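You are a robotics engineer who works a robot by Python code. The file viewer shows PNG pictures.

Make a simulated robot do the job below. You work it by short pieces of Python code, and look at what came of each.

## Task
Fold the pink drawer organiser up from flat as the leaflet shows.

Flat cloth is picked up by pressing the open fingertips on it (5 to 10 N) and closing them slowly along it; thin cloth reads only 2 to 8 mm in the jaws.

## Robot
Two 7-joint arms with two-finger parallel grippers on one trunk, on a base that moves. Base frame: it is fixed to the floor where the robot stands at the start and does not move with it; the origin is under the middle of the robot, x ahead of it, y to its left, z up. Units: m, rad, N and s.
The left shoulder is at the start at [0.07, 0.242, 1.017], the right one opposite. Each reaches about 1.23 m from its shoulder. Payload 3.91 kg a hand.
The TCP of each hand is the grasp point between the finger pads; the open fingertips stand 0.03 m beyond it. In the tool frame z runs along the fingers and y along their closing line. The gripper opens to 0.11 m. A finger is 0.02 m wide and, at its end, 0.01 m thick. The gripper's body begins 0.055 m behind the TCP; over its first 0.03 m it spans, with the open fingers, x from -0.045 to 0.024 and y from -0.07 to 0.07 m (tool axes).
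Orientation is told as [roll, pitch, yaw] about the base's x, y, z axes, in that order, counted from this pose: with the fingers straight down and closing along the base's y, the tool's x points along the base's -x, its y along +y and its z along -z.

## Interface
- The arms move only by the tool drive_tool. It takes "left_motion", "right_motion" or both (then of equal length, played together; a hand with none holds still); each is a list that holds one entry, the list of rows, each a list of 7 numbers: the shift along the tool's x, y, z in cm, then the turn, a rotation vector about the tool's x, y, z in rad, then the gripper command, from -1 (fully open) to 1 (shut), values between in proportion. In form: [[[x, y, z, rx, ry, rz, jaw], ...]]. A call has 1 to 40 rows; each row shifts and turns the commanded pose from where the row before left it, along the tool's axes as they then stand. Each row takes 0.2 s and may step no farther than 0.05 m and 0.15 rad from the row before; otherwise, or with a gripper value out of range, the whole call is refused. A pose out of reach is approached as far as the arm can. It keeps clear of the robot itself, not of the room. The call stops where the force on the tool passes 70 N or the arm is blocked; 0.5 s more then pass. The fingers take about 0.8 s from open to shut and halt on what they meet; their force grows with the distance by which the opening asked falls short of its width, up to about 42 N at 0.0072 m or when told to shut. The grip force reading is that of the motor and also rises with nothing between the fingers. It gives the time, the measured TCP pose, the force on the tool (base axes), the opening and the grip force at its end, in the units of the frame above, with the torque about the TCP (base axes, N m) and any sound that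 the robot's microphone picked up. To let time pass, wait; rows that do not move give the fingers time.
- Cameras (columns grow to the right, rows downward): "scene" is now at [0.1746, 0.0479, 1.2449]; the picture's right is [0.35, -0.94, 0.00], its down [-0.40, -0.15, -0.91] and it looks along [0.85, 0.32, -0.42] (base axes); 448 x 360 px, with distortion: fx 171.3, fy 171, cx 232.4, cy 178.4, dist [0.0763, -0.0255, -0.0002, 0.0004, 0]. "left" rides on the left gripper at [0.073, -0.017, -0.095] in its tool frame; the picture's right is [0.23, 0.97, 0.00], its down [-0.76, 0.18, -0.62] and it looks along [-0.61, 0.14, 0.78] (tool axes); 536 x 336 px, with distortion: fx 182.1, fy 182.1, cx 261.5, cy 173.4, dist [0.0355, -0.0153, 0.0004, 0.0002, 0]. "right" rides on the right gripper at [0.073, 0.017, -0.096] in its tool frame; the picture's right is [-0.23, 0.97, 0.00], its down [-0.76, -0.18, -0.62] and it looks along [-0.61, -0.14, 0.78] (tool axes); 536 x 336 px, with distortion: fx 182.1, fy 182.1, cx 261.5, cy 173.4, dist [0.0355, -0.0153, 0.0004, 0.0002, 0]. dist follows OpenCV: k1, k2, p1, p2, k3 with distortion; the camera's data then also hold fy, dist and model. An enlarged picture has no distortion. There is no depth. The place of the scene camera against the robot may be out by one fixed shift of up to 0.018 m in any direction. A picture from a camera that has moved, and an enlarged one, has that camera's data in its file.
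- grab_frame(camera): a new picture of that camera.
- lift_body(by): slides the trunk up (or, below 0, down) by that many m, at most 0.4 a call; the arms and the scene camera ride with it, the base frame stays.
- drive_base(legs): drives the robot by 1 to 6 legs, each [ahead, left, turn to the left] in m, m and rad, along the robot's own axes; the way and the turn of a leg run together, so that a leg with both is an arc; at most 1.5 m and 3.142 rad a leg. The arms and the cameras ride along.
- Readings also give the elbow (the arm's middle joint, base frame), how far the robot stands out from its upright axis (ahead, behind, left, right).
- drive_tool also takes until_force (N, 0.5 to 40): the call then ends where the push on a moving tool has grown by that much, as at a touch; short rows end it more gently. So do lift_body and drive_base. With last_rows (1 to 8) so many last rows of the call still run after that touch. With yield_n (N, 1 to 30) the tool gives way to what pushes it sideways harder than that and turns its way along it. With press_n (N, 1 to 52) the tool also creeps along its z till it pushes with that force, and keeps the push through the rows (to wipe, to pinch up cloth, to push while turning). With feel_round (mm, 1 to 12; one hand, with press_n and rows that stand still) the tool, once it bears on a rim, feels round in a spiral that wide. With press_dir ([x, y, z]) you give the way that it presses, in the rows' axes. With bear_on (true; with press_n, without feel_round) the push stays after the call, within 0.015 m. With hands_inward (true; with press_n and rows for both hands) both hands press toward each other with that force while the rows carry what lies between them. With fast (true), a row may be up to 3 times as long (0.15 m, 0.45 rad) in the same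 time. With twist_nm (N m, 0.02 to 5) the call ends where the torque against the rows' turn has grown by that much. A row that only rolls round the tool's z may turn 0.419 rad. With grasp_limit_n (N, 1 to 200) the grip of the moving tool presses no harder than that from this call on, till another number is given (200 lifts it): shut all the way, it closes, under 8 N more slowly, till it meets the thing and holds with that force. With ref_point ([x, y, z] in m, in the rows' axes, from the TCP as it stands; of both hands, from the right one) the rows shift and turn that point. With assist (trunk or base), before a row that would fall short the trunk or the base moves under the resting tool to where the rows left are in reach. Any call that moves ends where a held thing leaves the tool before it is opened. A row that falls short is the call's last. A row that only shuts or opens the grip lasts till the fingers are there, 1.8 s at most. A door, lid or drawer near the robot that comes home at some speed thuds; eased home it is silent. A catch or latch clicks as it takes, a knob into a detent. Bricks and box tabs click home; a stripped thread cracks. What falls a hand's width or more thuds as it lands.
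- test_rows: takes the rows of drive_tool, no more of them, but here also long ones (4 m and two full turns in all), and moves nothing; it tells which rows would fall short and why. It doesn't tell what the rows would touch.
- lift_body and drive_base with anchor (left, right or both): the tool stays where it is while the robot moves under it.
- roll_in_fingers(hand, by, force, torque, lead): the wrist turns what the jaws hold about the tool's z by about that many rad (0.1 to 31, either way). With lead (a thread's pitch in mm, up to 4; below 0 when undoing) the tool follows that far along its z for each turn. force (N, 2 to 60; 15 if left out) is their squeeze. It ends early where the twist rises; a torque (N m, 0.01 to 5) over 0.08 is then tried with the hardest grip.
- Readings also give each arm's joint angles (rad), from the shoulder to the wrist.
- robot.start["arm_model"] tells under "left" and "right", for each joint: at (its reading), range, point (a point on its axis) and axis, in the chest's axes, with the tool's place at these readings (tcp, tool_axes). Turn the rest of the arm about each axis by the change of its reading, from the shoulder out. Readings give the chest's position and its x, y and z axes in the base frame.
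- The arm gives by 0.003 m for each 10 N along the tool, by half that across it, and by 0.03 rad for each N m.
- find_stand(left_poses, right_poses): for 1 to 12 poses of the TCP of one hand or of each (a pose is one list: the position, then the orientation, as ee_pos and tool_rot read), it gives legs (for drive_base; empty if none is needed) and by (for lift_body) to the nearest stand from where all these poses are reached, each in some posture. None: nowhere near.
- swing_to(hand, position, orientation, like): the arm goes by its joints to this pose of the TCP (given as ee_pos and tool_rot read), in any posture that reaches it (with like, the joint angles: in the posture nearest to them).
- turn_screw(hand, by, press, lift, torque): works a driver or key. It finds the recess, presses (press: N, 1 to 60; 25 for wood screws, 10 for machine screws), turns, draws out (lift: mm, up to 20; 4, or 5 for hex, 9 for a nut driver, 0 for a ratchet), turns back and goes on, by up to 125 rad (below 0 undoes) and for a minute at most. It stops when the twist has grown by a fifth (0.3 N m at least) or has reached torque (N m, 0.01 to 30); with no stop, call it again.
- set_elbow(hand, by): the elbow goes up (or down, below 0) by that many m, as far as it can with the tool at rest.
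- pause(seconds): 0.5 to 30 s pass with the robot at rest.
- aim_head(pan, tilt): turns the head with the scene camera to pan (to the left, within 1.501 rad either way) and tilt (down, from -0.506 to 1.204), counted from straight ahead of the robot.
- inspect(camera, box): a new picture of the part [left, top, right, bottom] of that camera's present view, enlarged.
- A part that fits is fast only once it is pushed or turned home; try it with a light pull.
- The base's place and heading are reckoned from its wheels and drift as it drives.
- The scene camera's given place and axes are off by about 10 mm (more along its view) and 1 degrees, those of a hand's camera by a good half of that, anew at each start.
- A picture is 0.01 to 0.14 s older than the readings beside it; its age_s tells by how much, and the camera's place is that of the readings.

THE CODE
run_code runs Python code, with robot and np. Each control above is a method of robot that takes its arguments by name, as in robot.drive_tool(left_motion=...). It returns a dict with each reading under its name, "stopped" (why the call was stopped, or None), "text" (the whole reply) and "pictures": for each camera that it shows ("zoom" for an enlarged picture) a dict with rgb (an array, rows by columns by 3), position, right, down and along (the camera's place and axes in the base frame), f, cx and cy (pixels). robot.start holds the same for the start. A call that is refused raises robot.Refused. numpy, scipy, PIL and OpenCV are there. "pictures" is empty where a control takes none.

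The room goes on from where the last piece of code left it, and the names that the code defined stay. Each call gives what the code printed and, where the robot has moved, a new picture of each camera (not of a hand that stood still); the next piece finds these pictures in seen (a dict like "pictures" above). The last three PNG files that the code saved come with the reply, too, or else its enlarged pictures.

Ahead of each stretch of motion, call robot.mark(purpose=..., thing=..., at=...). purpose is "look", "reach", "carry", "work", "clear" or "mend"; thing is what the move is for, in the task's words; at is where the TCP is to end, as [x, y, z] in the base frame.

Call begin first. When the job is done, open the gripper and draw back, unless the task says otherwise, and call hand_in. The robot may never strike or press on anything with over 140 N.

Request:
begin()

```text
The code runs in /workdir/runs/start0.
time_s: 0.0
left_ee_pos: [0.5414, 0.6151, 0.9935]
left_tool_rot: [-0.001, 0.001, 0.002]
left_contact_force: [0.7, 0.8, -0.5]
left_torque: [-0.01, 0.0, -0.03]
left_finger_gap: 0.11
left_finger_force: 0.0
left_joint angles: [0.117, 1.487, 0.304, 2.021, 1.676, -1.981, 0.464]
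left_elbow: [0.1107, 0.7821, 0.9891]
right_ee_pos: [0.7395, 0.0046, 1.086]
right_tool_rot: [-0.001, 0.001, 0.0]
right_contact_force: [0.3, -0.2, 0.5]
right_torque: [-0.05, 0.0, -0.02]
right_finger_gap: 0.1102
right_finger_force: 0.1
right_joint angles: [1.635, 0.403, -1.145, 1.676, -1.463, 2.007, -1.833]
right_elbow: [0.5784, -0.4209, 1.0647]
trunk travel left (down, up): [-0.462, 0.478]
robot x, y, heading: [-0.0001, 0.0024, -0.004]
stands out: [0.796, 0.27, 0.869, 0.511]
chest position: [0.0067, 0.0034, 1.0171]
chest axes: [[1.0, 0.0, -0.0081], [0.0, 1.0, -0.0039], [0.0081, 0.0039, 1.0]]
head pan, tilt: [0.36, 0.429]
at 0 s; pictures: scene, right, left
```

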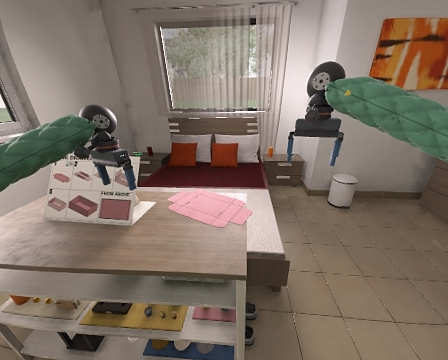

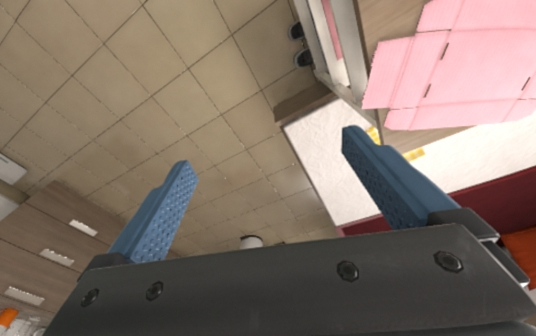

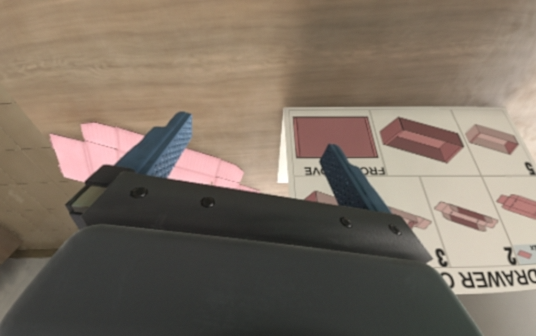

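```python
r=robot.inspect(camera="scene", box=[35,140,165,235])
z1=r['pictures']['zoom']
r2=robot.inspect(camera="scene", box=[155,175,265,240])
r3=robot.inspect(camera="left", box=[270,90,536,310])
print(r['text'])
print({k:v for k,v in z1.items() if k!='rgb'}, z1['rgb'].shape)
print(robot.start.keys())
print(robot.start['arm_model'])
```

```text
3.70 times; it has an f, cx and cy of its own
{'position': array([0.1746, 0.0479, 1.2449]), 'right': array([ 3.516e-01, -9.361e-01,  8.000e-04]), 'down': array([-0.3971, -0.1499, -0.9055]), 'along': array([ 0.8477,  0.3181, -0.4244]), 'f': 633.8, 'cx': 693.2, 'cy': 146.2, 'age_s': 0.028} (358, 448, 3)
dict_keys(['stopped', 'text', 'time_s', 'left_ee_pos', 'left_tool_rot', 'left_contact_force', 'left_torque', 'left_finger_gap', 'left_finger_force', 'left_joint angles', 'left_elbow', 'right_ee_pos', 'right_tool_rot', 'right_contact_force', 'right_torque', 'right_finger_gap', 'right_finger_force', 'right_joint angles', 'right_elbow', 'trunk travel left (down, up)', 'robot x, y, heading', 'stands out', 'chest position', 'chest axes', 'head pan, tilt', 'pictures', 'arm_model'])
{'left': {'at': [0.11781, 1.4872, 0.30316, 2.02092, 1.67587, -1.9806, 0.46443], 'range': [[-1.15192, 2.96706], [-0.40143, 2.56563], [-2.56563, 2.56563], [0.03491, 2.51327], [-2.86234, 2.86234], [-2.00713, 2.00713], [-3.00197, 3.00197]], 'point': [[0.0618, 0.1519, 0.0018], [0.0618, 0.2386, 0.0022], [0.0635, 0.4003, -0.0107], [0.1012, 0.7785, -0.0251], [0.2463, 0.7463, 0.0441], [0.5228, 0.6062, 0.1826], [0.5236, 0.6066, 0.1276]], 'axis': [[0.0, -1.0, -0.0039], [0.9921, -0.0005, 0.1255], [-0.0104, -0.9968, 0.079], [0.4155, -0.0761, -0.9064], [-0.8144, 0.4127, -0.408], [-0.4465, -0.8947, -0.0137], [-0.0155, -0.0076, 0.9999]], 'slides': [False, False, False, False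, False, False, False], 'tcp': [0.5257, 0.6077, -0.0074], 'tool_axes': [[-0.9999, -0.0014, -0.0155], [-0.0015, 1.0, 0.0075], [0.0155, 0.0076, -0.9999]]}, 'right': {'at': [1.6352, 0.40352, -1.14459, 1.67587, -1.46189, 2.00748, -1.83347], 'range': [[-1.15192, 2.96706], [-0.40143, 2.56563], [-2.56563, 2.56563], [0.03491, 2.51327], [-2.86234, 2.86234], [-2.00713, 2.00713], [-3.00197, 3.00197]], 'point': [[0.0618, -0.1598, 0.0006], [0.0618, -0.2464, 0.0003], [0.2106, -0.3102, 0.0109], [0.57, -0.4279, 0.0519], [0.6417, -0.2998, 0.125], [0.7193, -0.0037, 0.2718], [0.7201, -0.0033, 0.2168]], 'axis': [[0.0, -1.0, -0.0039], [0.0724, 0.0038, -0.9974], [0.9173, -0.3929, 0.0651], [-0.2278, -0.3837, 0.8949], [0.2287, 0.8723, 0.4322], [-0.9656, 0.2596, -0.013], [0.0153, 0.0065, -0.9999]], 'slides': [False, False, False, False, False, False, False], 'tcp': [0.7222, -0.0024, 0.0818], 'tool_axes': [[-0.9999, 0.0, -0.0153], [-0.0001, 1.0, 0.0065], [0.0153, 0.0065, -0.9999]]}}
at 0 s; pictures: 002_zoom.png, 003_zoom.png, 004_zoom.png
```

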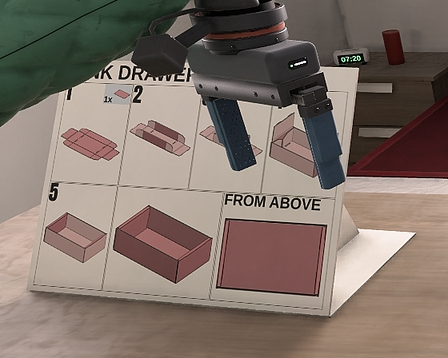

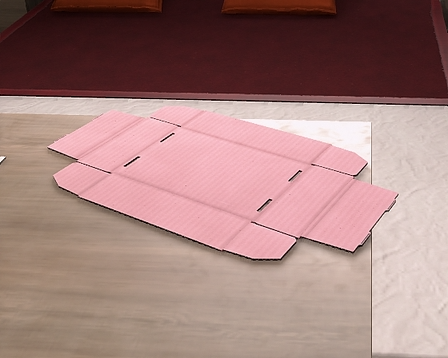

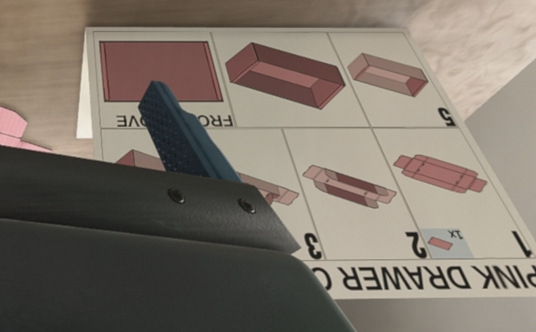

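```python
from PIL import Image
import cv2
def zoom(cam,box,name=None,scale=2):
    r=robot.inspect(camera=cam, box=box)
    z=r['pictures']['zoom']
    if name:
        im=Image.fromarray(z['rgb']); im=im.resize((im.width*scale,im.height*scale),Image.LANCZOS); im.save(name)
    return z
a=zoom('scene',[48,160,98,195],'a.png')
b=zoom('scene',[88,160,138,195],'b.png')
c=zoom('scene',[43,190,103,225],'c.png')
```

```text
at 0 s; pictures: a.png, b.png, c.png
```

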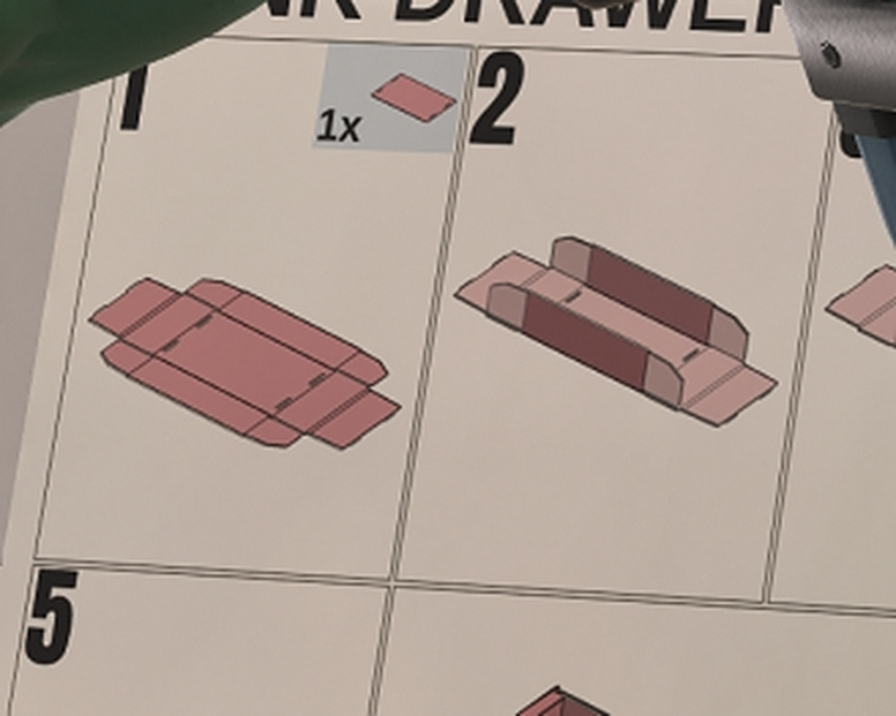

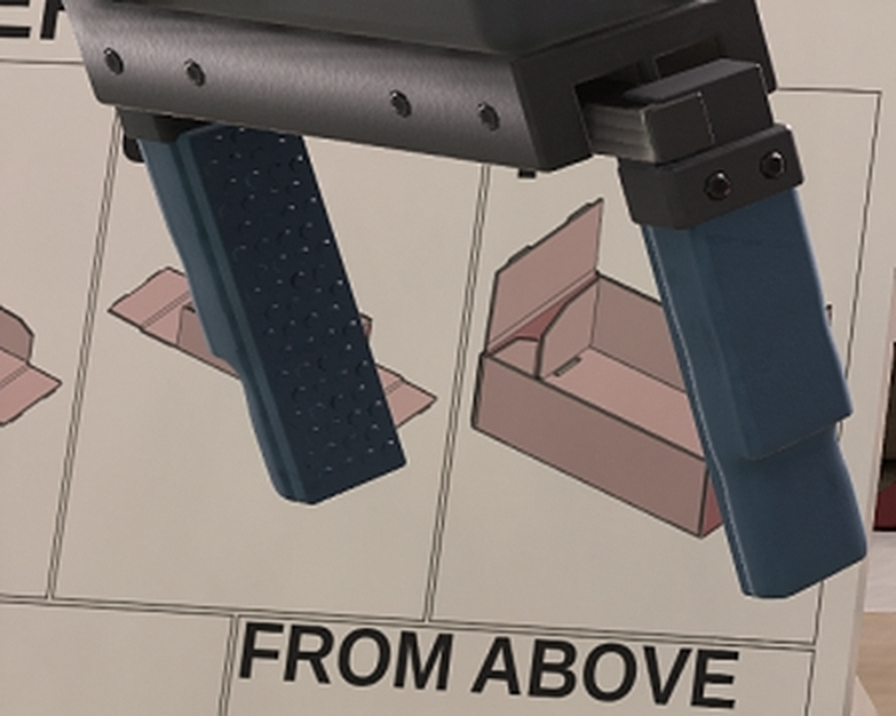

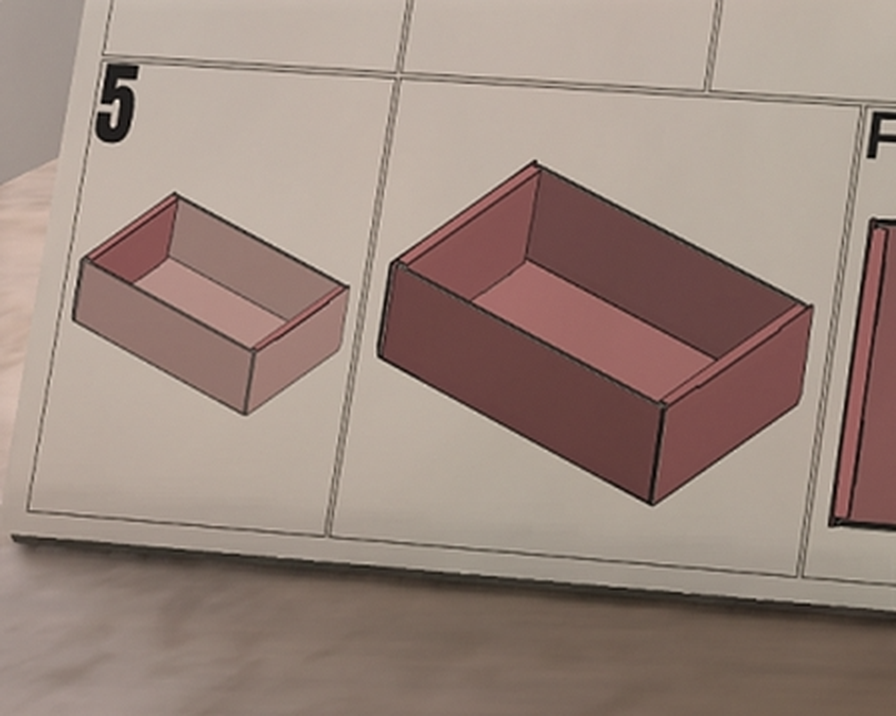

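```python
a=zoom('scene',[163,180,218,224],'a.png',3)
b=zoom('scene',[203,187,258,231],'b.png',3)
c=zoom('right',[350,0,536,140],'c.png',2)
for z in (a,b,c): print({k:v for k,v in z.items() if k!='rgb'}, z['rgb'].shape)
```

```text
{'position': array([0.1746, 0.0479, 1.2449]), 'right': array([ 3.516e-01, -9.361e-01,  8.000e-04]), 'down': array([-0.3971, -0.1499, -0.9055]), 'along': array([ 0.8477,  0.3181, -0.4244]), 'f': 1399.7, 'cx': 562.9, 'cy': -13.1, 'age_s': 0.028} (358, 448, 3)
{'position': array([0.1746, 0.0479, 1.2449]), 'right': array([ 3.516e-01, -9.361e-01,  8.000e-04]), 'down': array([-0.3971, -0.1499, -0.9055]), 'along': array([ 0.8477,  0.3181, -0.4244]), 'f': 1398.6, 'cx': 239.6, 'cy': -69.8, 'age_s': 0.028} (358, 448, 3)
{'position': array([0.6678, 0.025 , 1.1814]), 'right': array([0.2275, 0.9738, 0.    ]), 'down': array([ 0.7611, -0.1778,  0.6238]), 'along': array([ 0.6074, -0.1418, -0.7816]), 'f': 383.3, 'cx': -139.9, 'cy': 400.9, 'age_s': 0.05} (332, 536, 3)
at 0 s; pictures: a.png, b.png, c.png
```

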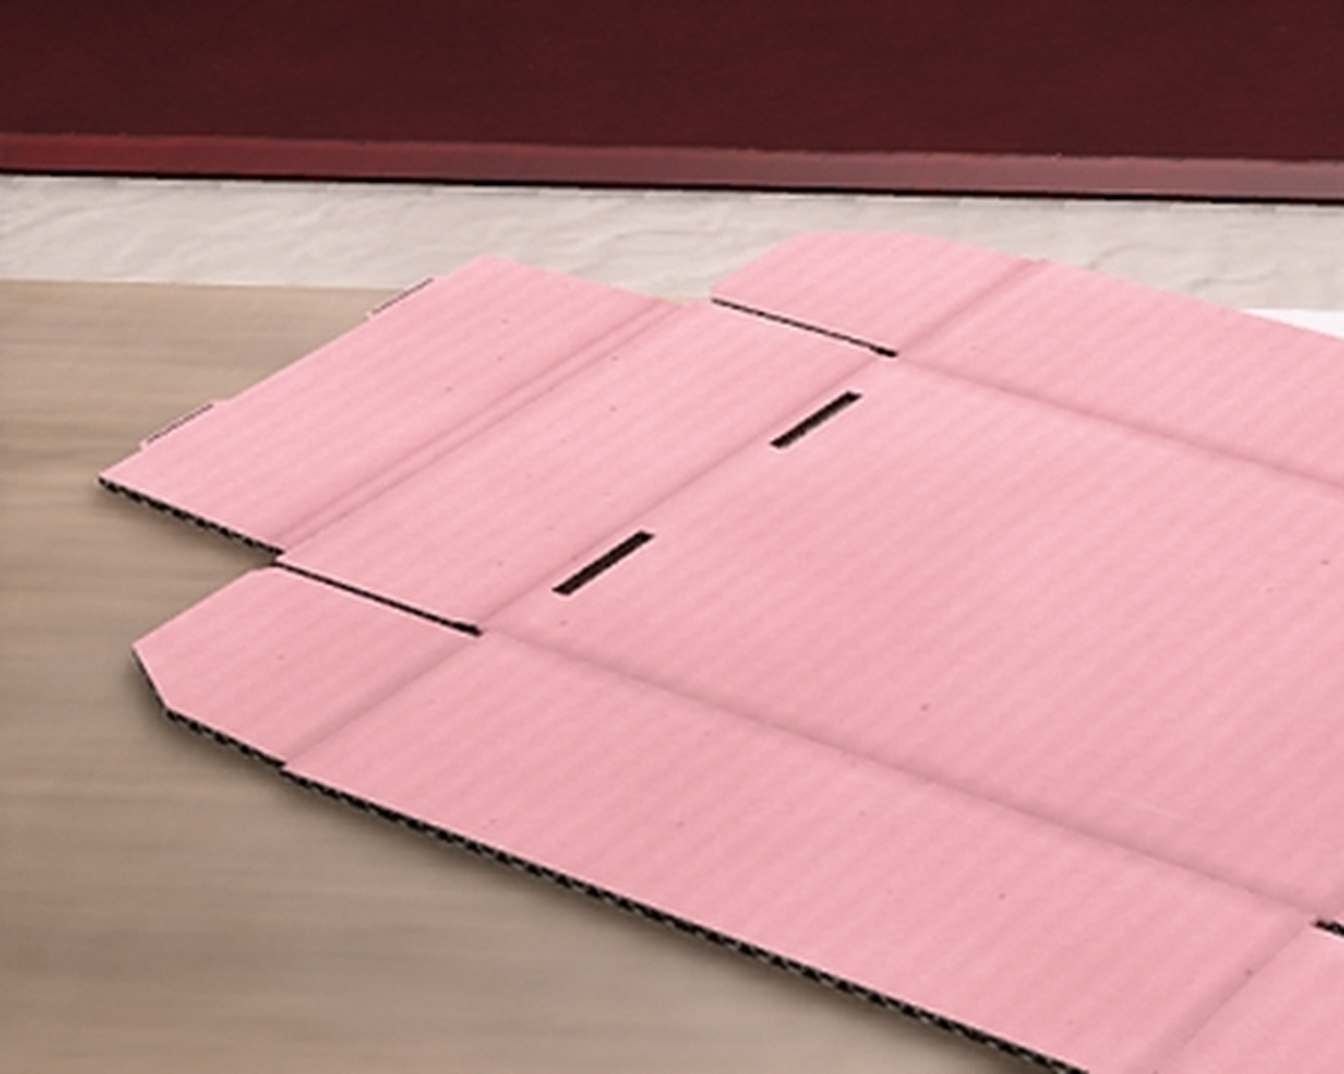

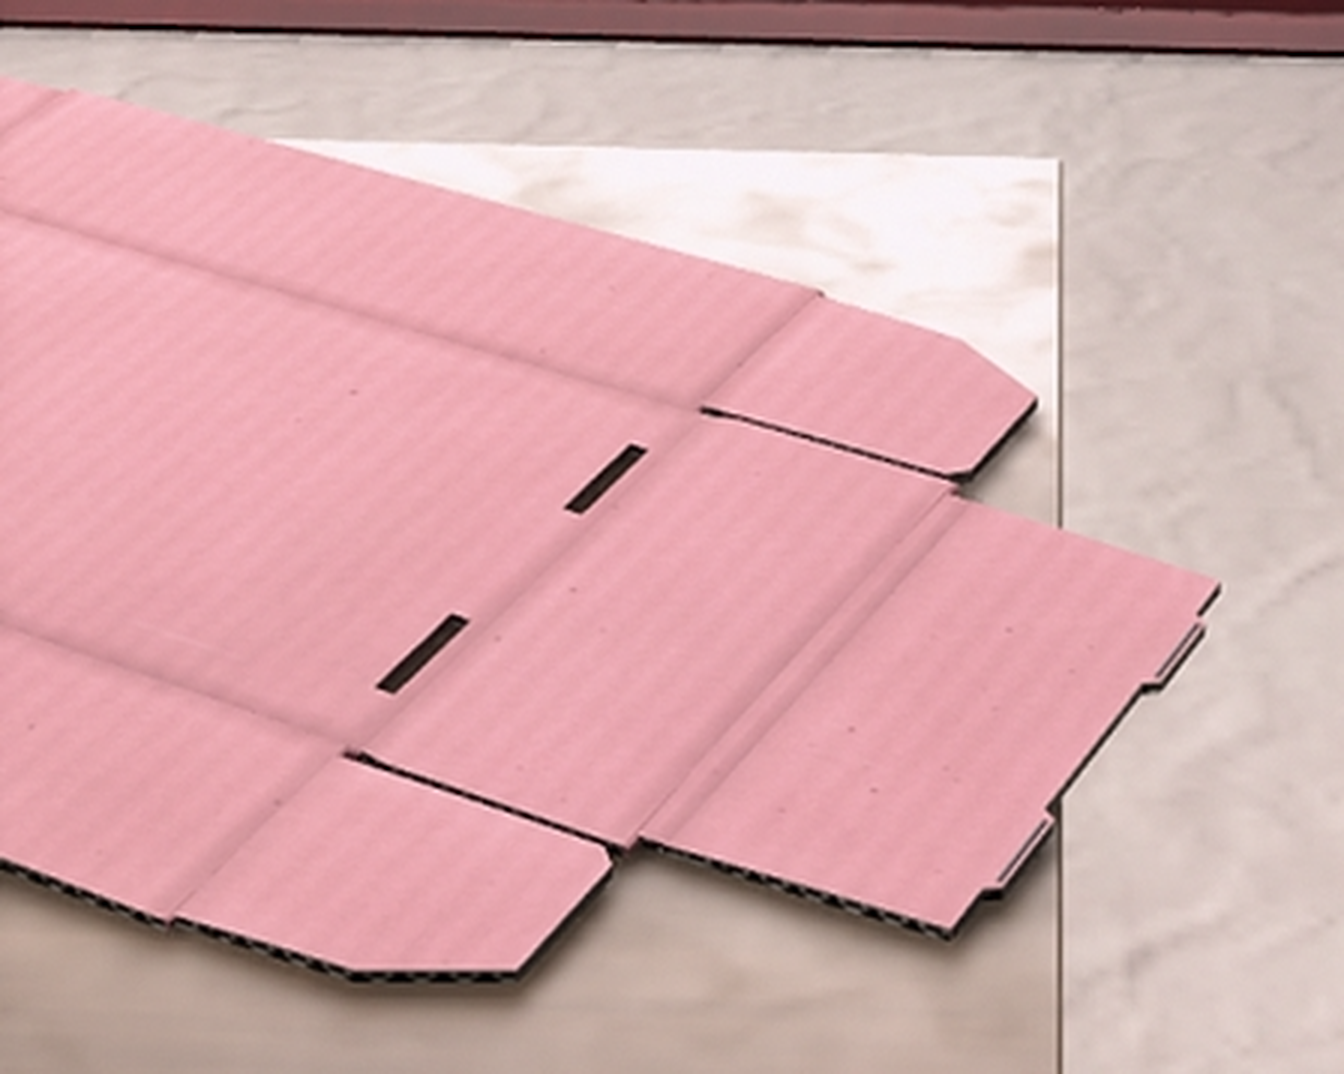

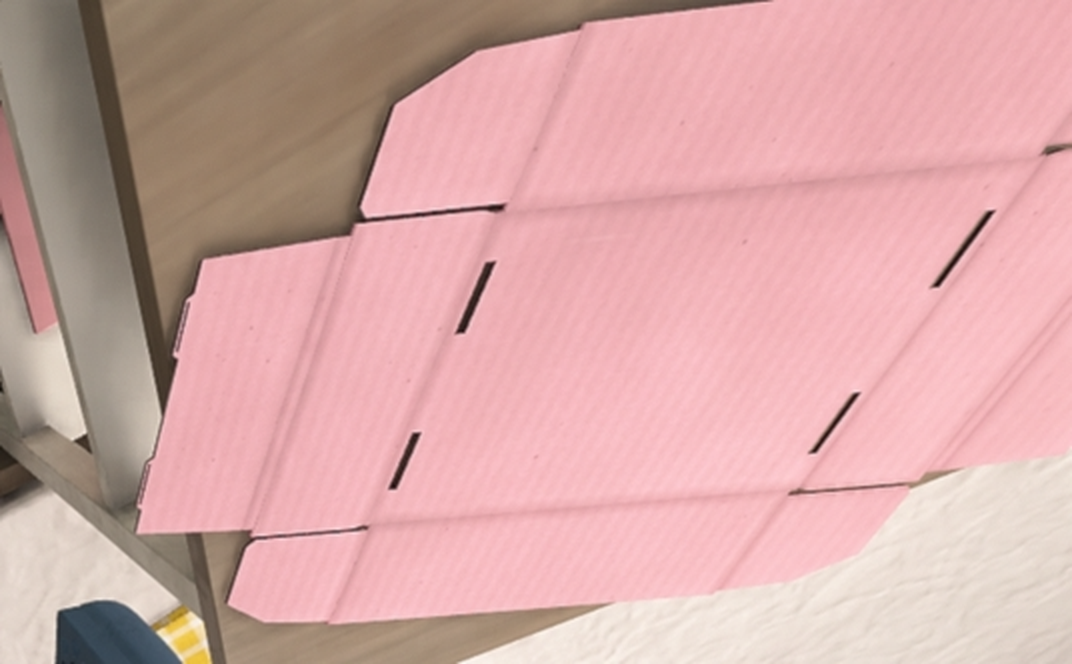

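```python
np.set_printoptions(precision=4,suppress=True,linewidth=160)
def ray(z,u,v,s=1):
    u=(u+0.5)/s-0.5; v=(v+0.5)/s-0.5
    if 'dist' in z and z['dist'] is not None:
        K=np.array([[z['f'],0,z['cx']],[0,z.get('fy',z['f']),z['cy']],[0,0,1]])
        x,y=cv2.undistortPoints(np.array([[[u,v]]],float),K,np.array(z['dist'],float))[0,0]
    else:
        x=(u-z['cx'])/z['f']; y=(v-z['cy'])/z['f']
    d=np.array(z['along'])+x*np.array(z['right'])+y*np.array(z['down'])
    return np.array(z['position']),d/np.linalg.norm(d)
def tri(*rays):
    A=np.zeros((3,3));B=np.zeros(3)
    for p,d in rays:
        M=np.eye(3)-np.outer(d,d);A+=M;B+=M@p
    X=np.linalg.solve(A,B)
    return X,[np.linalg.norm(np.cross(X-p,d)) for p,d in rays]
def onz(r,h):
    p,d=r; return p+d*(h-p[2])/d[2]
A0,B0,C0=a,b,c
pts={'NL':((a,482,632),(1043,153)),'FL':((a,897,355),(790,493)),'NR':((b,345,752),(504,207)),'FR':((b,702,409),(368,527)),
'sNR':((b,422,654),(476,297)),'sFR':((b,606,479),(405,461)),'sNL':((a,603,563),(963,249)),'sFL':((a,816,420),(835,423)),
'innerRN':((b,950,929),(203,260)),'innerRF':((b,1220,581),(137,532)),'wallNR':((b,168,921),(584,23)),'wallFR':((b,822,292),(329,624)),
'earNRa':((b,352,969),(477,51)),'earNRb':((b,518,969),(395,104)),'earFRa':((b,960,338),(266,621)),'earFRb':((b,1036,398),(229,602)),'wallFL':((a,1040,259),(714,593))}
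for k,((z,u,v),(u2,v2)) in pts.items():
    X,e=tri(ray(z,u,v,3),ray(c,u2,v2,2)); print(k,X,np.round(e,4))
print(robot.start['pictures']['scene'].keys())
```

```text
NL [0.7776 0.5511 0.7559] [0.014 0.014]
FL [0.9115 0.5309 0.7556] [0.016 0.016]
NR [0.7488 0.3462 0.7534] [0.0111 0.0111]
FR [0.8866 0.3279 0.7508] [0.0129 0.0129]
sNR [0.7822 0.3458 0.7534] [0.0117 0.0117]
sFR [0.8533 0.3365 0.7518] [0.0127 0.0127]
sNL [0.8084 0.5421 0.7564] [0.0143 0.0143]
sFL [0.8774 0.5318 0.7563] [0.0154 0.0154]
innerRN [0.7403 0.2243 0.7513] [0.0095 0.0095]
innerRF [0.8642 0.2079 0.7478] [0.0108 0.0108]
wallNR [0.6928 0.3541 0.7545] [0.0105 0.0105]
wallFR [0.9441 0.3214 0.7493] [0.0141 0.0141]
earNRa [0.6923 0.3178 0.754 ] [0.0098 0.0098]
earNRb [0.702  0.2908 0.7542] [0.0099 0.0099]
earFRa [0.9347 0.2856 0.7492] [0.0131 0.0131]
earFRb [0.9182 0.2632 0.748 ] [0.0126 0.0126]
wallFL [0.9656 0.5226 0.7553] [0.0165 0.0165]
dict_keys(['position', 'right', 'down', 'along', 'f', 'cx', 'cy', 'fy', 'dist', 'model', 'age_s', 'rgb'])
at 0 s; pictures: none, as the robot has not moved
```

```python
S0=robot.start['pictures']
def proj(z,P):
    P=np.atleast_2d(P)-np.array(z['position'])
    X=np.stack([P@np.array(z['right']),P@np.array(z['down']),P@np.array(z['along'])],1)
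    x=X[:,0]/X[:,2];y=X[:,1]/X[:,2]
    if z.get('dist') is not None:
        k1,k2,p1,p2,k3=z['dist'];r2=x*x+y*y
        f=1+k1*r2+k2*r2**2+k3*r2**3
        x,y=x*f+2*p1*x*y+p2*(r2+2*x*x),y*f+p1*(r2+2*y*y)+2*p2*x*y
        bad=(r2>3.5)|(X[:,2]<=0); x=np.where(bad,1e3,x)
    else:
        x=np.where(X[:,2]<=0,1e3,x)
    return np.stack([z['f']*x+z['cx'],z.get('fy',z['f'])*y+z['cy']],1)
for uv in [(0,265),(246,279),(247,193),(140,188),(47,221),(133,226),(156,201)]:
    print(uv,onz(ray(S0['scene'],*uv),0.75))
Image.fromarray(S0['scene']['rgb']).resize((1344,1080),Image.LANCZOS).save('a.png')
b=zoom('scene',[275,95,355,175],'b.png',3)
c=zoom('scene',[80,135,155,200],'c.png',3)
```

```text
(0, 265) [0.2909 0.8829 0.75  ]
(246, 279) [0.5131 0.1313 0.75  ]
(247, 193) [1.0072 0.2705 0.75  ]
(140, 188) [0.8414 0.8875 0.75  ]
(47, 221) [0.4778 1.0115 0.75  ]
(133, 226) [0.5737 0.6435 0.75  ]
(156, 201) [0.7594 0.6955 0.75  ]
at 0 s; pictures: a.png, b.png, c.png
```

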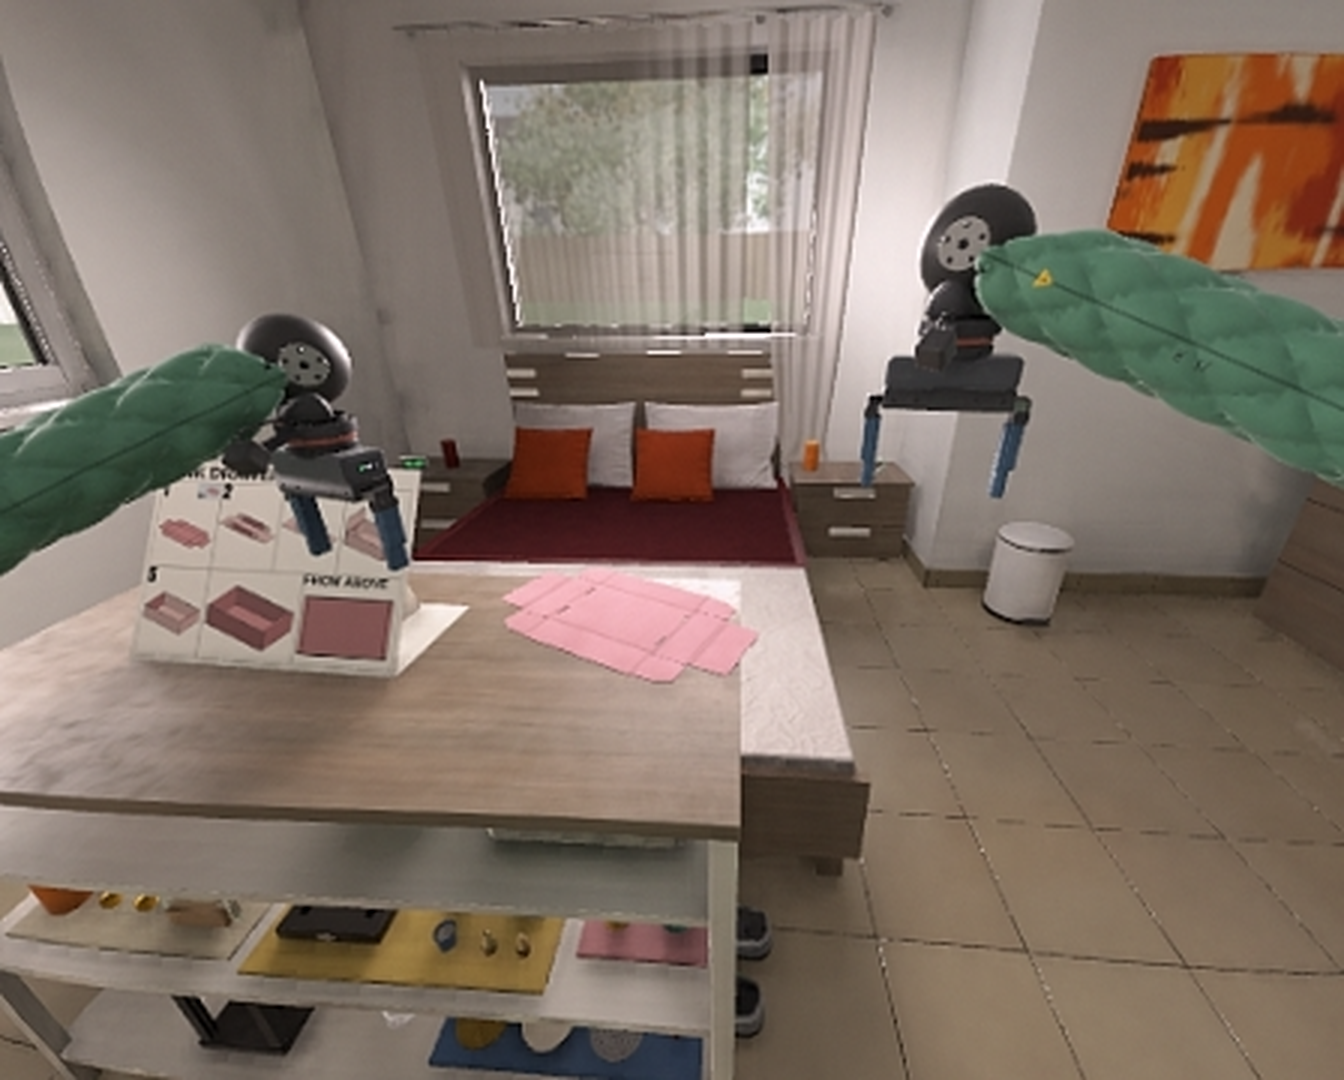

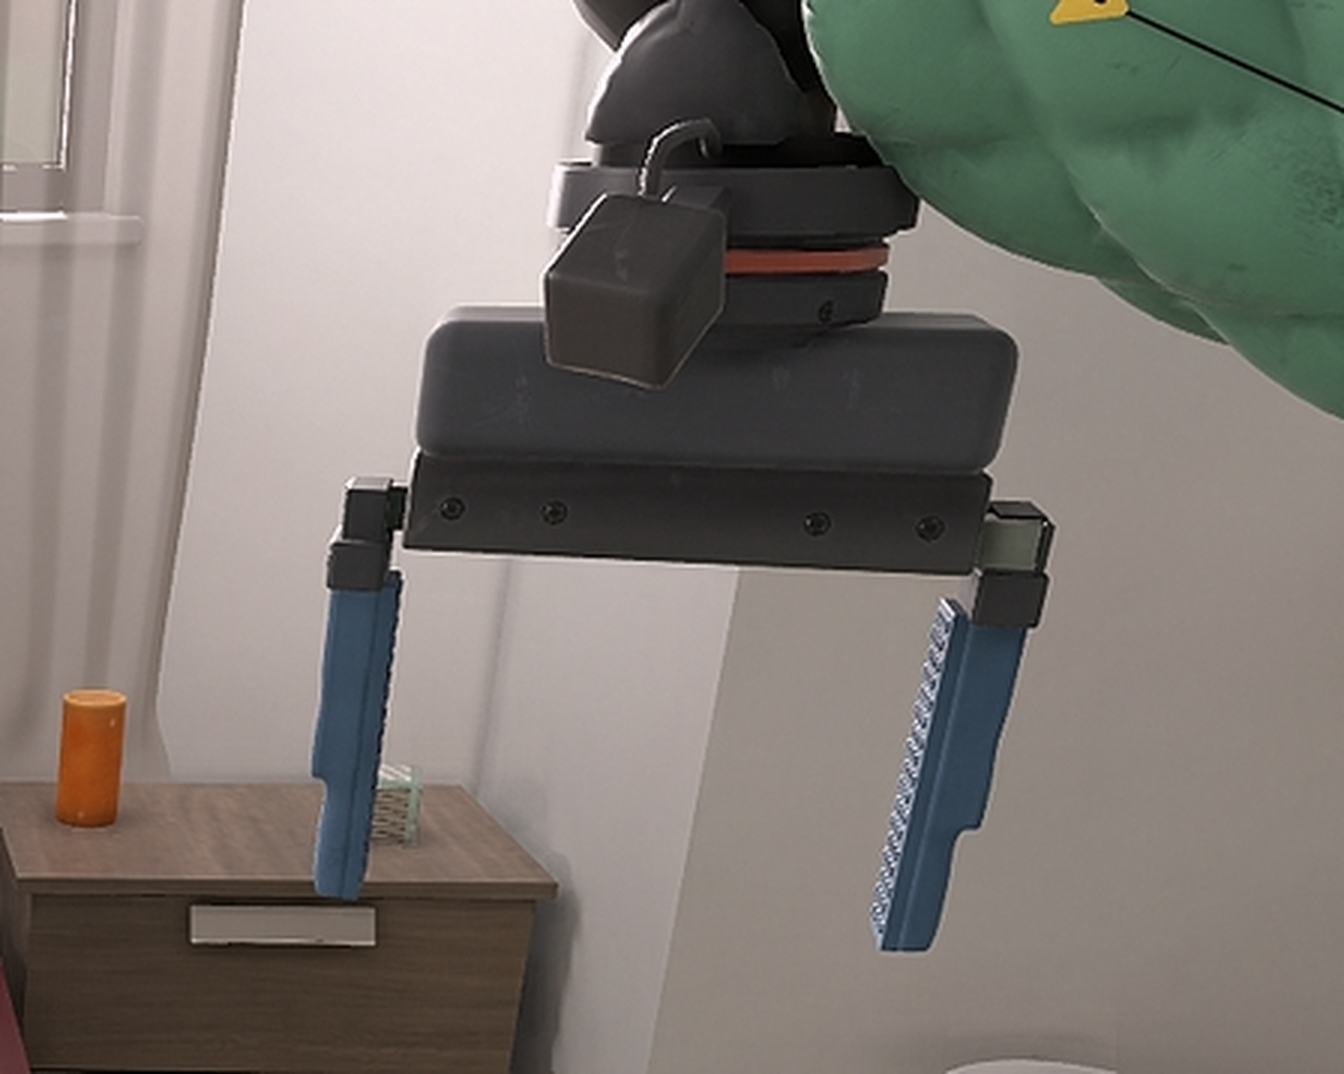

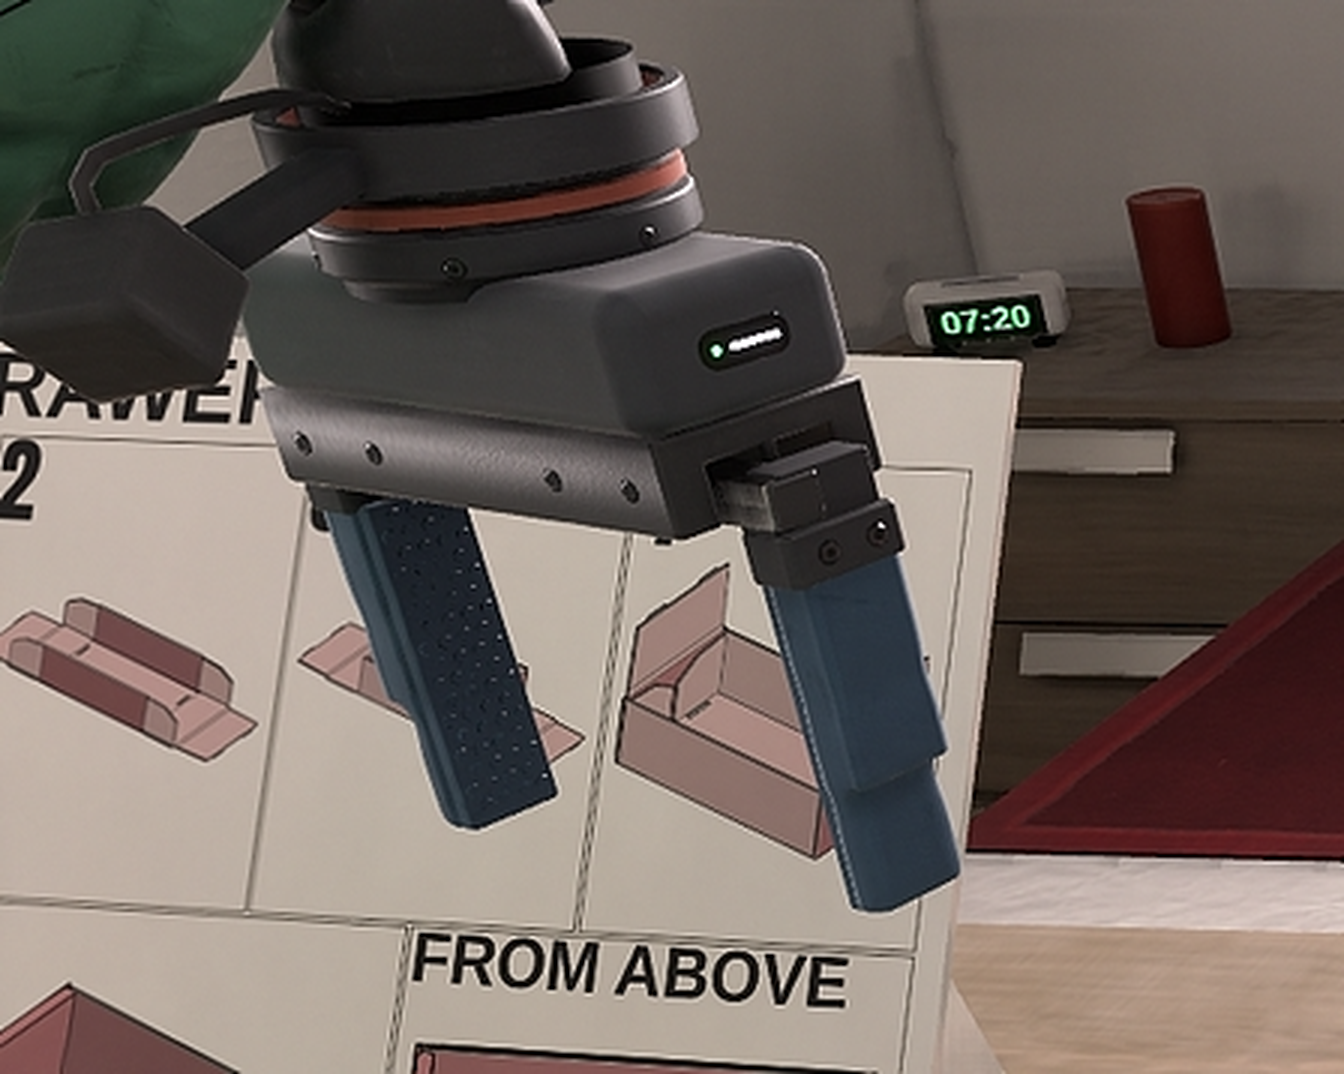

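```python
GB,GC=b,c
from scipy.spatial.transform import Rotation as Rot
R0=np.diag([-1.,1,-1])
def toolR(rpy): return Rot.from_euler('xyz',rpy).as_matrix()@R0
def rpy_of(R): return Rot.from_matrix(R@R0).as_euler('xyz')
def pose(r,h): return np.array(r[h+'_ee_pos']),toolR(r[h+'_tool_rot'])
st=robot.start
for h,z in (('right',GB),('left',GC)):
    p,R=pose(st,h)
    for q in [(0.01,0.055,0.03),(-0.01,0.055,0.03),(0.01,-0.055,0.03),(-0.01,-0.055,0.03)]:
        print(h,q,(proj(z,p+R@np.array(q))+0.5)*3-0.5)
FZ={}
FZ['r1']=zoom('right',[145,140,235,200]);FZ['r2']=zoom('right',[310,110,400,170])
FZ['l1']=zoom('left',[140,95,230,155]);FZ['l2']=zoom('left',[290,125,380,185])
def grid(zs,name,cols=2,s=1):
    W=max(z['rgb'].shape[1] for z in zs);H=max(z['rgb'].shape[0] for z in zs)
    rows=(len(zs)+cols-1)//cols
    im=Image.new('RGB',(W*cols,H*rows))
    for i,z in enumerate(zs): im.paste(Image.fromarray(z['rgb']),(W*(i%cols),H*(i//cols)))
    if s!=1: im=im.resize((im.width*s,im.height*s),Image.LANCZOS)
    im.save(name); print('cell',W,H)
grid(list(FZ.values()),'a.png')
for k,z in FZ.items():
    h='right' if k[0]=='r' else 'left'; p,R=pose(st,h); sg=-1 if k[1]=='1' else 1
    print(k,z['rgb'].shape,[proj(z,p+R@np.array([x,sg*0.055,0.03])) for x in (0.01,-0.01)])
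L0=zoom('left',[40,105,270,205],'b.png',2)
```

```text
right (0.01, 0.055, 0.03) [[352.8827 904.8004]]
right (-0.01, 0.055, 0.03) [[358.6245 878.7107]]
right (0.01, -0.055, 0.03) [[869.8312 964.1866]]
right (-0.01, -0.055, 0.03) [[859.5944 934.5134]]
left (0.01, 0.055, 0.03) [[417.7916 810.3211]]
left (-0.01, 0.055, 0.03) [[505.9584 772.0327]]
left (0.01, -0.055, 0.03) [[798.0641 896.001 ]]
left (-0.01, -0.055, 0.03) [[880.6105 853.0786]]
cell 536 332
r1 (332, 536, 3) [array([[250.0207,  61.509 ]]), array([[310.4768, 167.7836]])]
r2 (332, 536, 3) [array([[124.565 ,  59.7052]]), array([[125.3319, 192.3924]])]
l1 (332, 536, 3) [array([[303.3133, 140.664 ]]), array([[303.8908, 272.0585]])]
l2 (332, 536, 3) [array([[253.8982, 140.1002]]), array([[195.5655, 245.9345]])]
at 0 s; pictures: a.png, b.png
```

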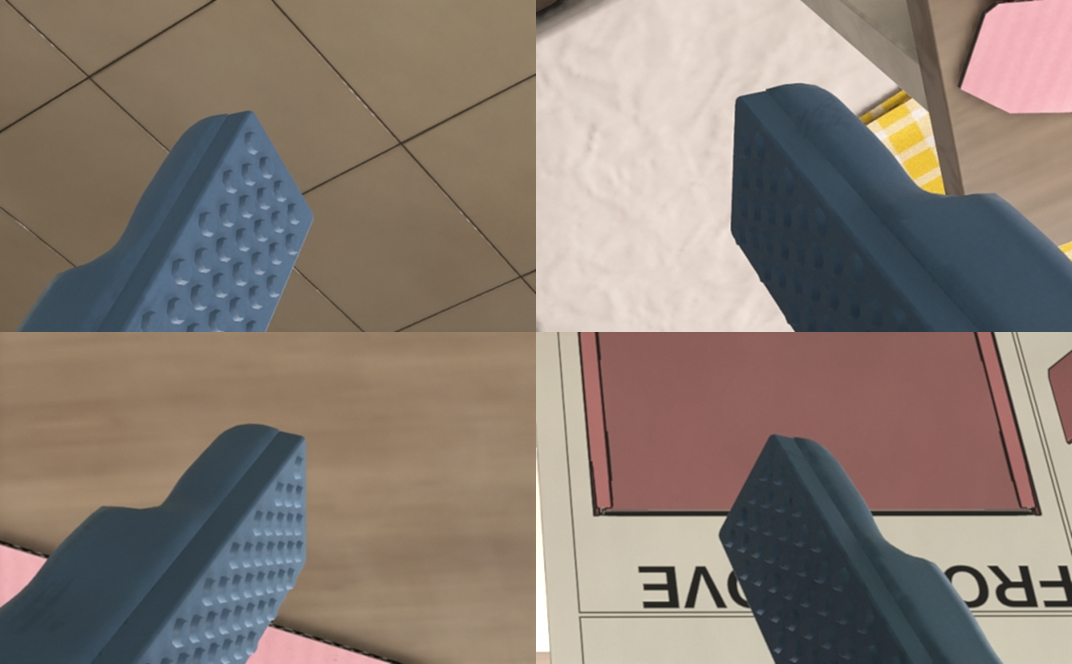

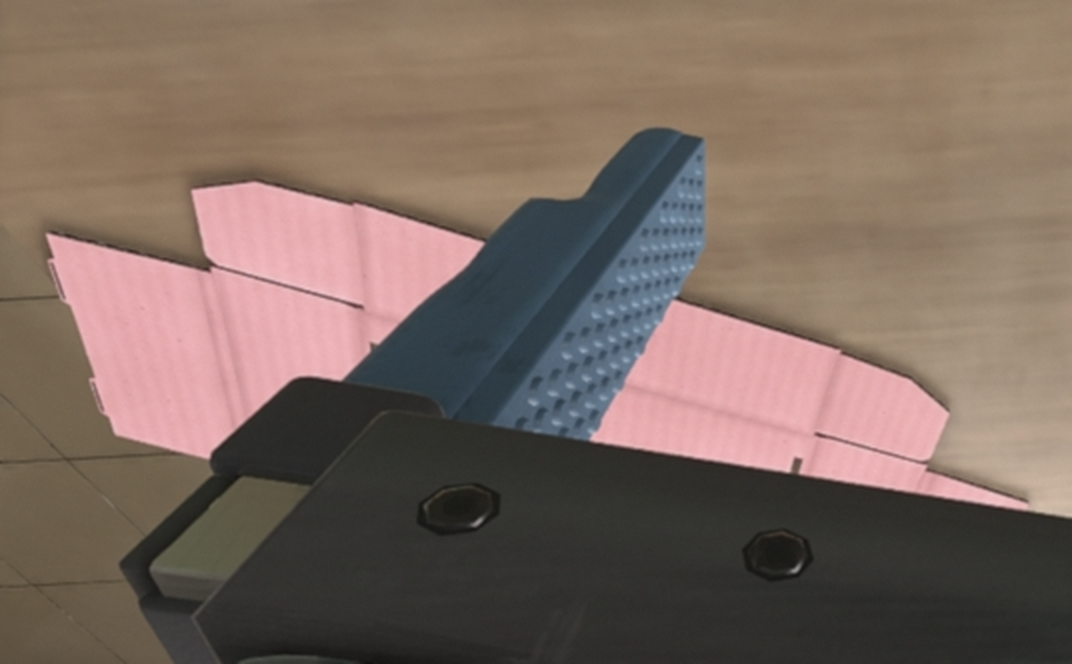

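```python
from scipy.optimize import least_squares
CAL={k:np.zeros(6) for k in('scene','left','right')}
def corr(z,c):
    M=np.stack([z['right'],z['down'],z['along']],1)
    U,_,Vt=np.linalg.svd(M);M=U@Vt
    M2=M@Rot.from_rotvec(c[:3]).as_matrix()
    o=dict(z);o['right'],o['down'],o['along']=M2.T;o['position']=np.array(z['position'])+M@c[3:];return o
known=[] # cam,z,u,v,s,P,sigma(m)
pr,Rr=pose(st,'right');pl,Rl=pose(st,'left')
def tp(h,q): return (pr+Rr@np.array(q)) if h=='r' else (pl+Rl@np.array(q))
known+=[('scene',GB,358,899,3,tp('r',(.01,.055,.03)),.001),('scene',GB,881,951,3,tp('r',(.01,-.055,.03)),.001),
('scene',GC,473,829,3,tp('l',(.01,.055,.03)),.001),('scene',GC,557,795,3,tp('l',(-.01,.055,.03)),.001),('scene',GC,853,908,3,tp('l',(.01,-.055,.03)),.001)]
for k,n,f in (('r1',(251,110),(314,218)),('r2',(200,96),(195,234)),('l1',(305,104),(305,230)),('l2',(237,101),(183,204))):
    sg=-1 if k[1]=='1' else 1; cam='right' if k[0]=='r' else 'left'
    known+=[(cam,FZ[k],*n,1,tp(k[0],(.01,sg*.055,.03)),.0005),(cam,FZ[k],*f,1,tp(k[0],(-.01,sg*.055,.03)),.0005)]
obs={k:[('scene',z,u,v,3),('right',C0,u2,v2,2)] for k,((z,u,v),(u2,v2)) in pts.items()}
for k,uv in dict(wallNL=(283,767),earNLa=(169,708),earNLb=(134,646),innerLN=(99,475),outerLN=(275,560)).items(): obs[k]=[('scene',A0,*uv,3)]
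obs['outerRN']=[('scene',B0,628,846,3),('right',C0,355,225,2)];obs['outerRF']=[('scene',B0,960,487,3),('right',C0,252,537,2)]
for k,uv in dict(NR=(363,306),NL=(816,434),innerRN=(47,234),innerRF=(115,434),wallNR=(354,204),earNRa=(256,181),earNRb=(191,190),wallNL=(840,349),earNLa=(911,379),earNLb=(948,412),innerLN=(1028,502),outerRN=(211,267),outerLN=(931,466)).items(): obs[k].append(('left',L0,*uv,2))
names=list(obs);cams=['scene','left','right']
flat=['NL','FL','NR','FR','sNR','sFR','sNL','sFL']
def res(x):
    C={c:x[6*i:6*i+6] for i,c in enumerate(cams)};o=[]
    for c in cams:
        k=1 if c=='scene' else .6
        o+=list(C[c][:3]/(0.0175*k))+list(C[c][3:]/(0.012*k))
    for cam,z,u,v,s,P,sg in known:
        p,d=ray(corr(z,C[cam]),u,v,s);o+=list(np.cross(P-p,d)/sg)
    X=x[19:].reshape(-1,3)
    for k,P in zip(names,X):
        for cam,z,u,v,s in obs[k]:
            p,d=ray(corr(z,C[cam]),u,v,s);o+=list(np.cross(P-p,d)/0.0007)
        if k in flat:o.append((P[2]-x[18])/0.0003)
    return np.array(o)
x0=np.r_[np.zeros(18),0.75,np.concatenate([tri(*[ray(*o[1:]) for o in obs[k]])[0] for k in names])]
sol=least_squares(res,x0);x=sol.x
print(sol.cost,len(sol.fun));print(x[:18].reshape(3,6),x[18], np.sqrt(np.diag(np.linalg.inv(sol.jac.T@sol.jac)))[:22])
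for i,c in enumerate(cams):CAL[c]=x[6*i:6*i+6]
P3=dict(zip(names,x[19:].reshape(-1,3)))
cen=np.mean([P3[k] for k in flat],0)
ey=sum(P3[a]-P3[b] for a,b in (('NL','NR'),('FL','FR'),('sNL','sNR'),('sFL','sFR')));ey[2]=0;ey/=np.linalg.norm(ey);ex=np.cross(ey,[0,0,1])
print(cen,ey,np.arctan2(ex[1],ex[0]))
for k in names: print(k,P3[k],np.round(np.array([ex,ey,[0,0,1]])@(P3[k]-cen)*1000,1))
```

```text
12.544775388137156 233
[[ 0.0244 -0.0116  0.0074  0.0025  0.014  -0.0054]
 [-0.0059  0.0049  0.0053  0.0001  0.0055 -0.0036]
 [ 0.0128 -0.0042 -0.0006 -0.0041 -0.0058  0.0117]] 0.750956596095691 [0.0044 0.0042 0.0014 0.0032 0.0025 0.0012 0.0051 0.0042 0.0021 0.0008 0.0009 0.0007 0.0052 0.0031 0.0022 0.0005 0.0007 0.0006 0.0019 0.0022 0.0014 0.0019]
[0.8294 0.4414 0.751 ] [0.1444 0.9895 0.    ] -0.14492820659292843
NL [0.7775 0.556  0.7509] [-67.9 105.9  -0.1]
FL [0.9124 0.5357 0.7509] [ 68.5 105.4  -0. ]
NR [0.7464 0.3461 0.751 ] [ -68.4 -106.2    0. ]
FR [0.8818 0.3267 0.751 ] [  68.4 -105.9    0. ]
sNR [0.7799 0.3459 0.751 ] [ -35.2 -101.6    0. ]
sFR [0.8496 0.3358 0.751 ] [  35.2 -101.6    0. ]
sNL [0.809  0.5475 0.751 ] [-35.5 102.    0. ]
sFL [0.8786 0.5372 0.751 ] [ 34.8 101.9   0. ]
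innerRN [0.7364 0.2229 0.752 ] [ -60.5 -229.6    1. ]
innerRF [0.8554 0.2054 0.7529] [  59.8 -229.7    2. ]
wallNR [0.6915 0.3548 0.751 ] [-123.9 -105.6    0.1]
wallFR [0.9373 0.3194 0.7511] [ 124.4 -105.1    0.1]
earNRa [0.6902 0.3177 0.7512] [-119.9 -142.5    0.3]
earNRb [0.6999 0.2905 0.7519] [-106.3 -168.     0.9]
earFRa [0.9262 0.2829 0.7526] [ 118.7 -142.8    1.7]
earFRb [0.9092 0.2604 0.7521] [ 105.1 -167.6    1.1]
wallFL [0.9671 0.5277 0.7504] [123.8 105.4  -0.5]
wallNL [0.7211 0.5632 0.751 ] [-124.8  104.9    0. ]
earNLa [0.731  0.5992 0.7508] [-120.2  142.    -0.1]
earNLb [0.7464 0.6206 0.7518] [-108.   165.4    0.9]
innerLN [0.7995 0.6746 0.7524] [-63.3 226.5   1.5]
outerLN [0.7881 0.6181 0.7488] [-66.4 168.9  -2.1]
outerRN [0.7387 0.2855 0.7514] [ -67.3 -167.3    0.4]
outerRF [0.8729 0.2662 0.7511] [  68.3 -167.1    0.1]
at 0 s; pictures: none, as the robot has not moved
```

```python
SC=corr(S0['scene'],CAL['scene']);LC=corr(S0['left'],CAL['left']);RC=corr(S0['right'],CAL['right'])
for n,uv,h in [('tab NR',(739,826),.748),('tab FR',(741,581),.748),('tab N left',(0,792),.748),('tab F left',(420,566),.748),('leaf FRbot',(398,676),.748),('leaf FLbot',(133,662),.748),('leaf back',(469,606),.748),
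  ('slip1',(773,935),0.02),('slip2',(763,1010),0.02),('bed leg',(840,874),0),('bed corner',(862,856),0.14),('bin',(1020,625),0),('wardrobe',(1255,618),0),('wardrobe2',(1343,668),0)]:
    print(n,onz(ray(SC,*uv,3),h))
for n,uv,h in [('slipA',(289,32),.02),('slipB',(294,60),.02),('bedc',(274,110),.45),('ward',(55,180),0),('ward2',(130,222),0),('ward3',(0,150),0)]:
    print(n,onz(ray(RC,*uv),h))
# leaflet top right corner: lies in the vertical plane through its right side
p0=onz(ray(SC,398,676,3),.748);p1=onz(ray(SC,469,606,3),.748);n=np.cross(p1-p0,[0,0,1])
p,d=ray(corr(GC,CAL['scene']),1022,362,3);print('leaf top',p+d*((p0-p)@n)/(d@n))
BF=np.stack([ex,ey,[0,0,1]],1);BO=cen.copy();BO[2]=0.748
def W(u,v,w=0): return BO+BF@np.array([u,v,w])/1000
def Bc(P): return (np.asarray(P)-BO)@BF*1000
def top(z,w=3,ur=(-160,160),vr=(-270,270),k=2.4):
    vs=np.arange(vr[1],vr[0],-1/k);us=np.arange(ur[1],ur[0],-1/k)
    V,U=np.meshgrid(vs,us);P=BO+np.stack([U,V,np.full_like(U,w)],-1).reshape(-1,3)@BF.T/1000
    m=proj(z,P).reshape(*U.shape,2).astype(np.float32)
    return cv2.remap(z['rgb'],m[...,0],m[...,1],cv2.INTER_CUBIC)
c1=zoom('right',[355,20,465,135]);
Image.fromarray(top(corr(C0,CAL['right']))).save('a.png')
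Image.fromarray(top(corr(c1,CAL['right']),ur=(-130,130),vr=(-250,-70),k=5)).save('b.png')
Image.fromarray(S0['right']['rgb']).resize((1340,840),Image.LANCZOS).save('c.png')
```

```text
tab NR [0.5245 0.1409 0.748 ]
tab FR [1.0216 0.2866 0.748 ]
tab N left [0.2895 0.914  0.748 ]
tab F left [0.8604 0.9316 0.748 ]
leaf FRbot [0.5824 0.6721 0.748 ]
leaf FLbot [0.4794 1.0693 0.748 ]
leaf back [0.7682 0.7195 0.748 ]
slip1 [0.8544 0.1531 0.02  ]
slip2 [0.7271 0.1424 0.02  ]
bed leg [1.0469 0.0373 0.    ]
bed corner [ 1.0031 -0.0017  0.14  ]
bin [ 2.3749 -0.527   0.    ]
wardrobe [ 2.7695 -1.4069  0.    ]
wardrobe2 [ 2.4623 -1.521   0.    ]
slipA [0.7083 0.1462 0.02  ]
slipB [0.8305 0.1564 0.02  ]
bedc [0.9173 0.0096 0.45  ]
ward [ 1.233  -1.8645  0.    ]
ward2 [ 1.8561 -1.6289  0.    ]
ward3 [ 0.9008 -2.0213  0.    ]
leaf top [0.7293 0.7096 1.0098]
at 0 s; pictures: a.png, b.png, c.png
```

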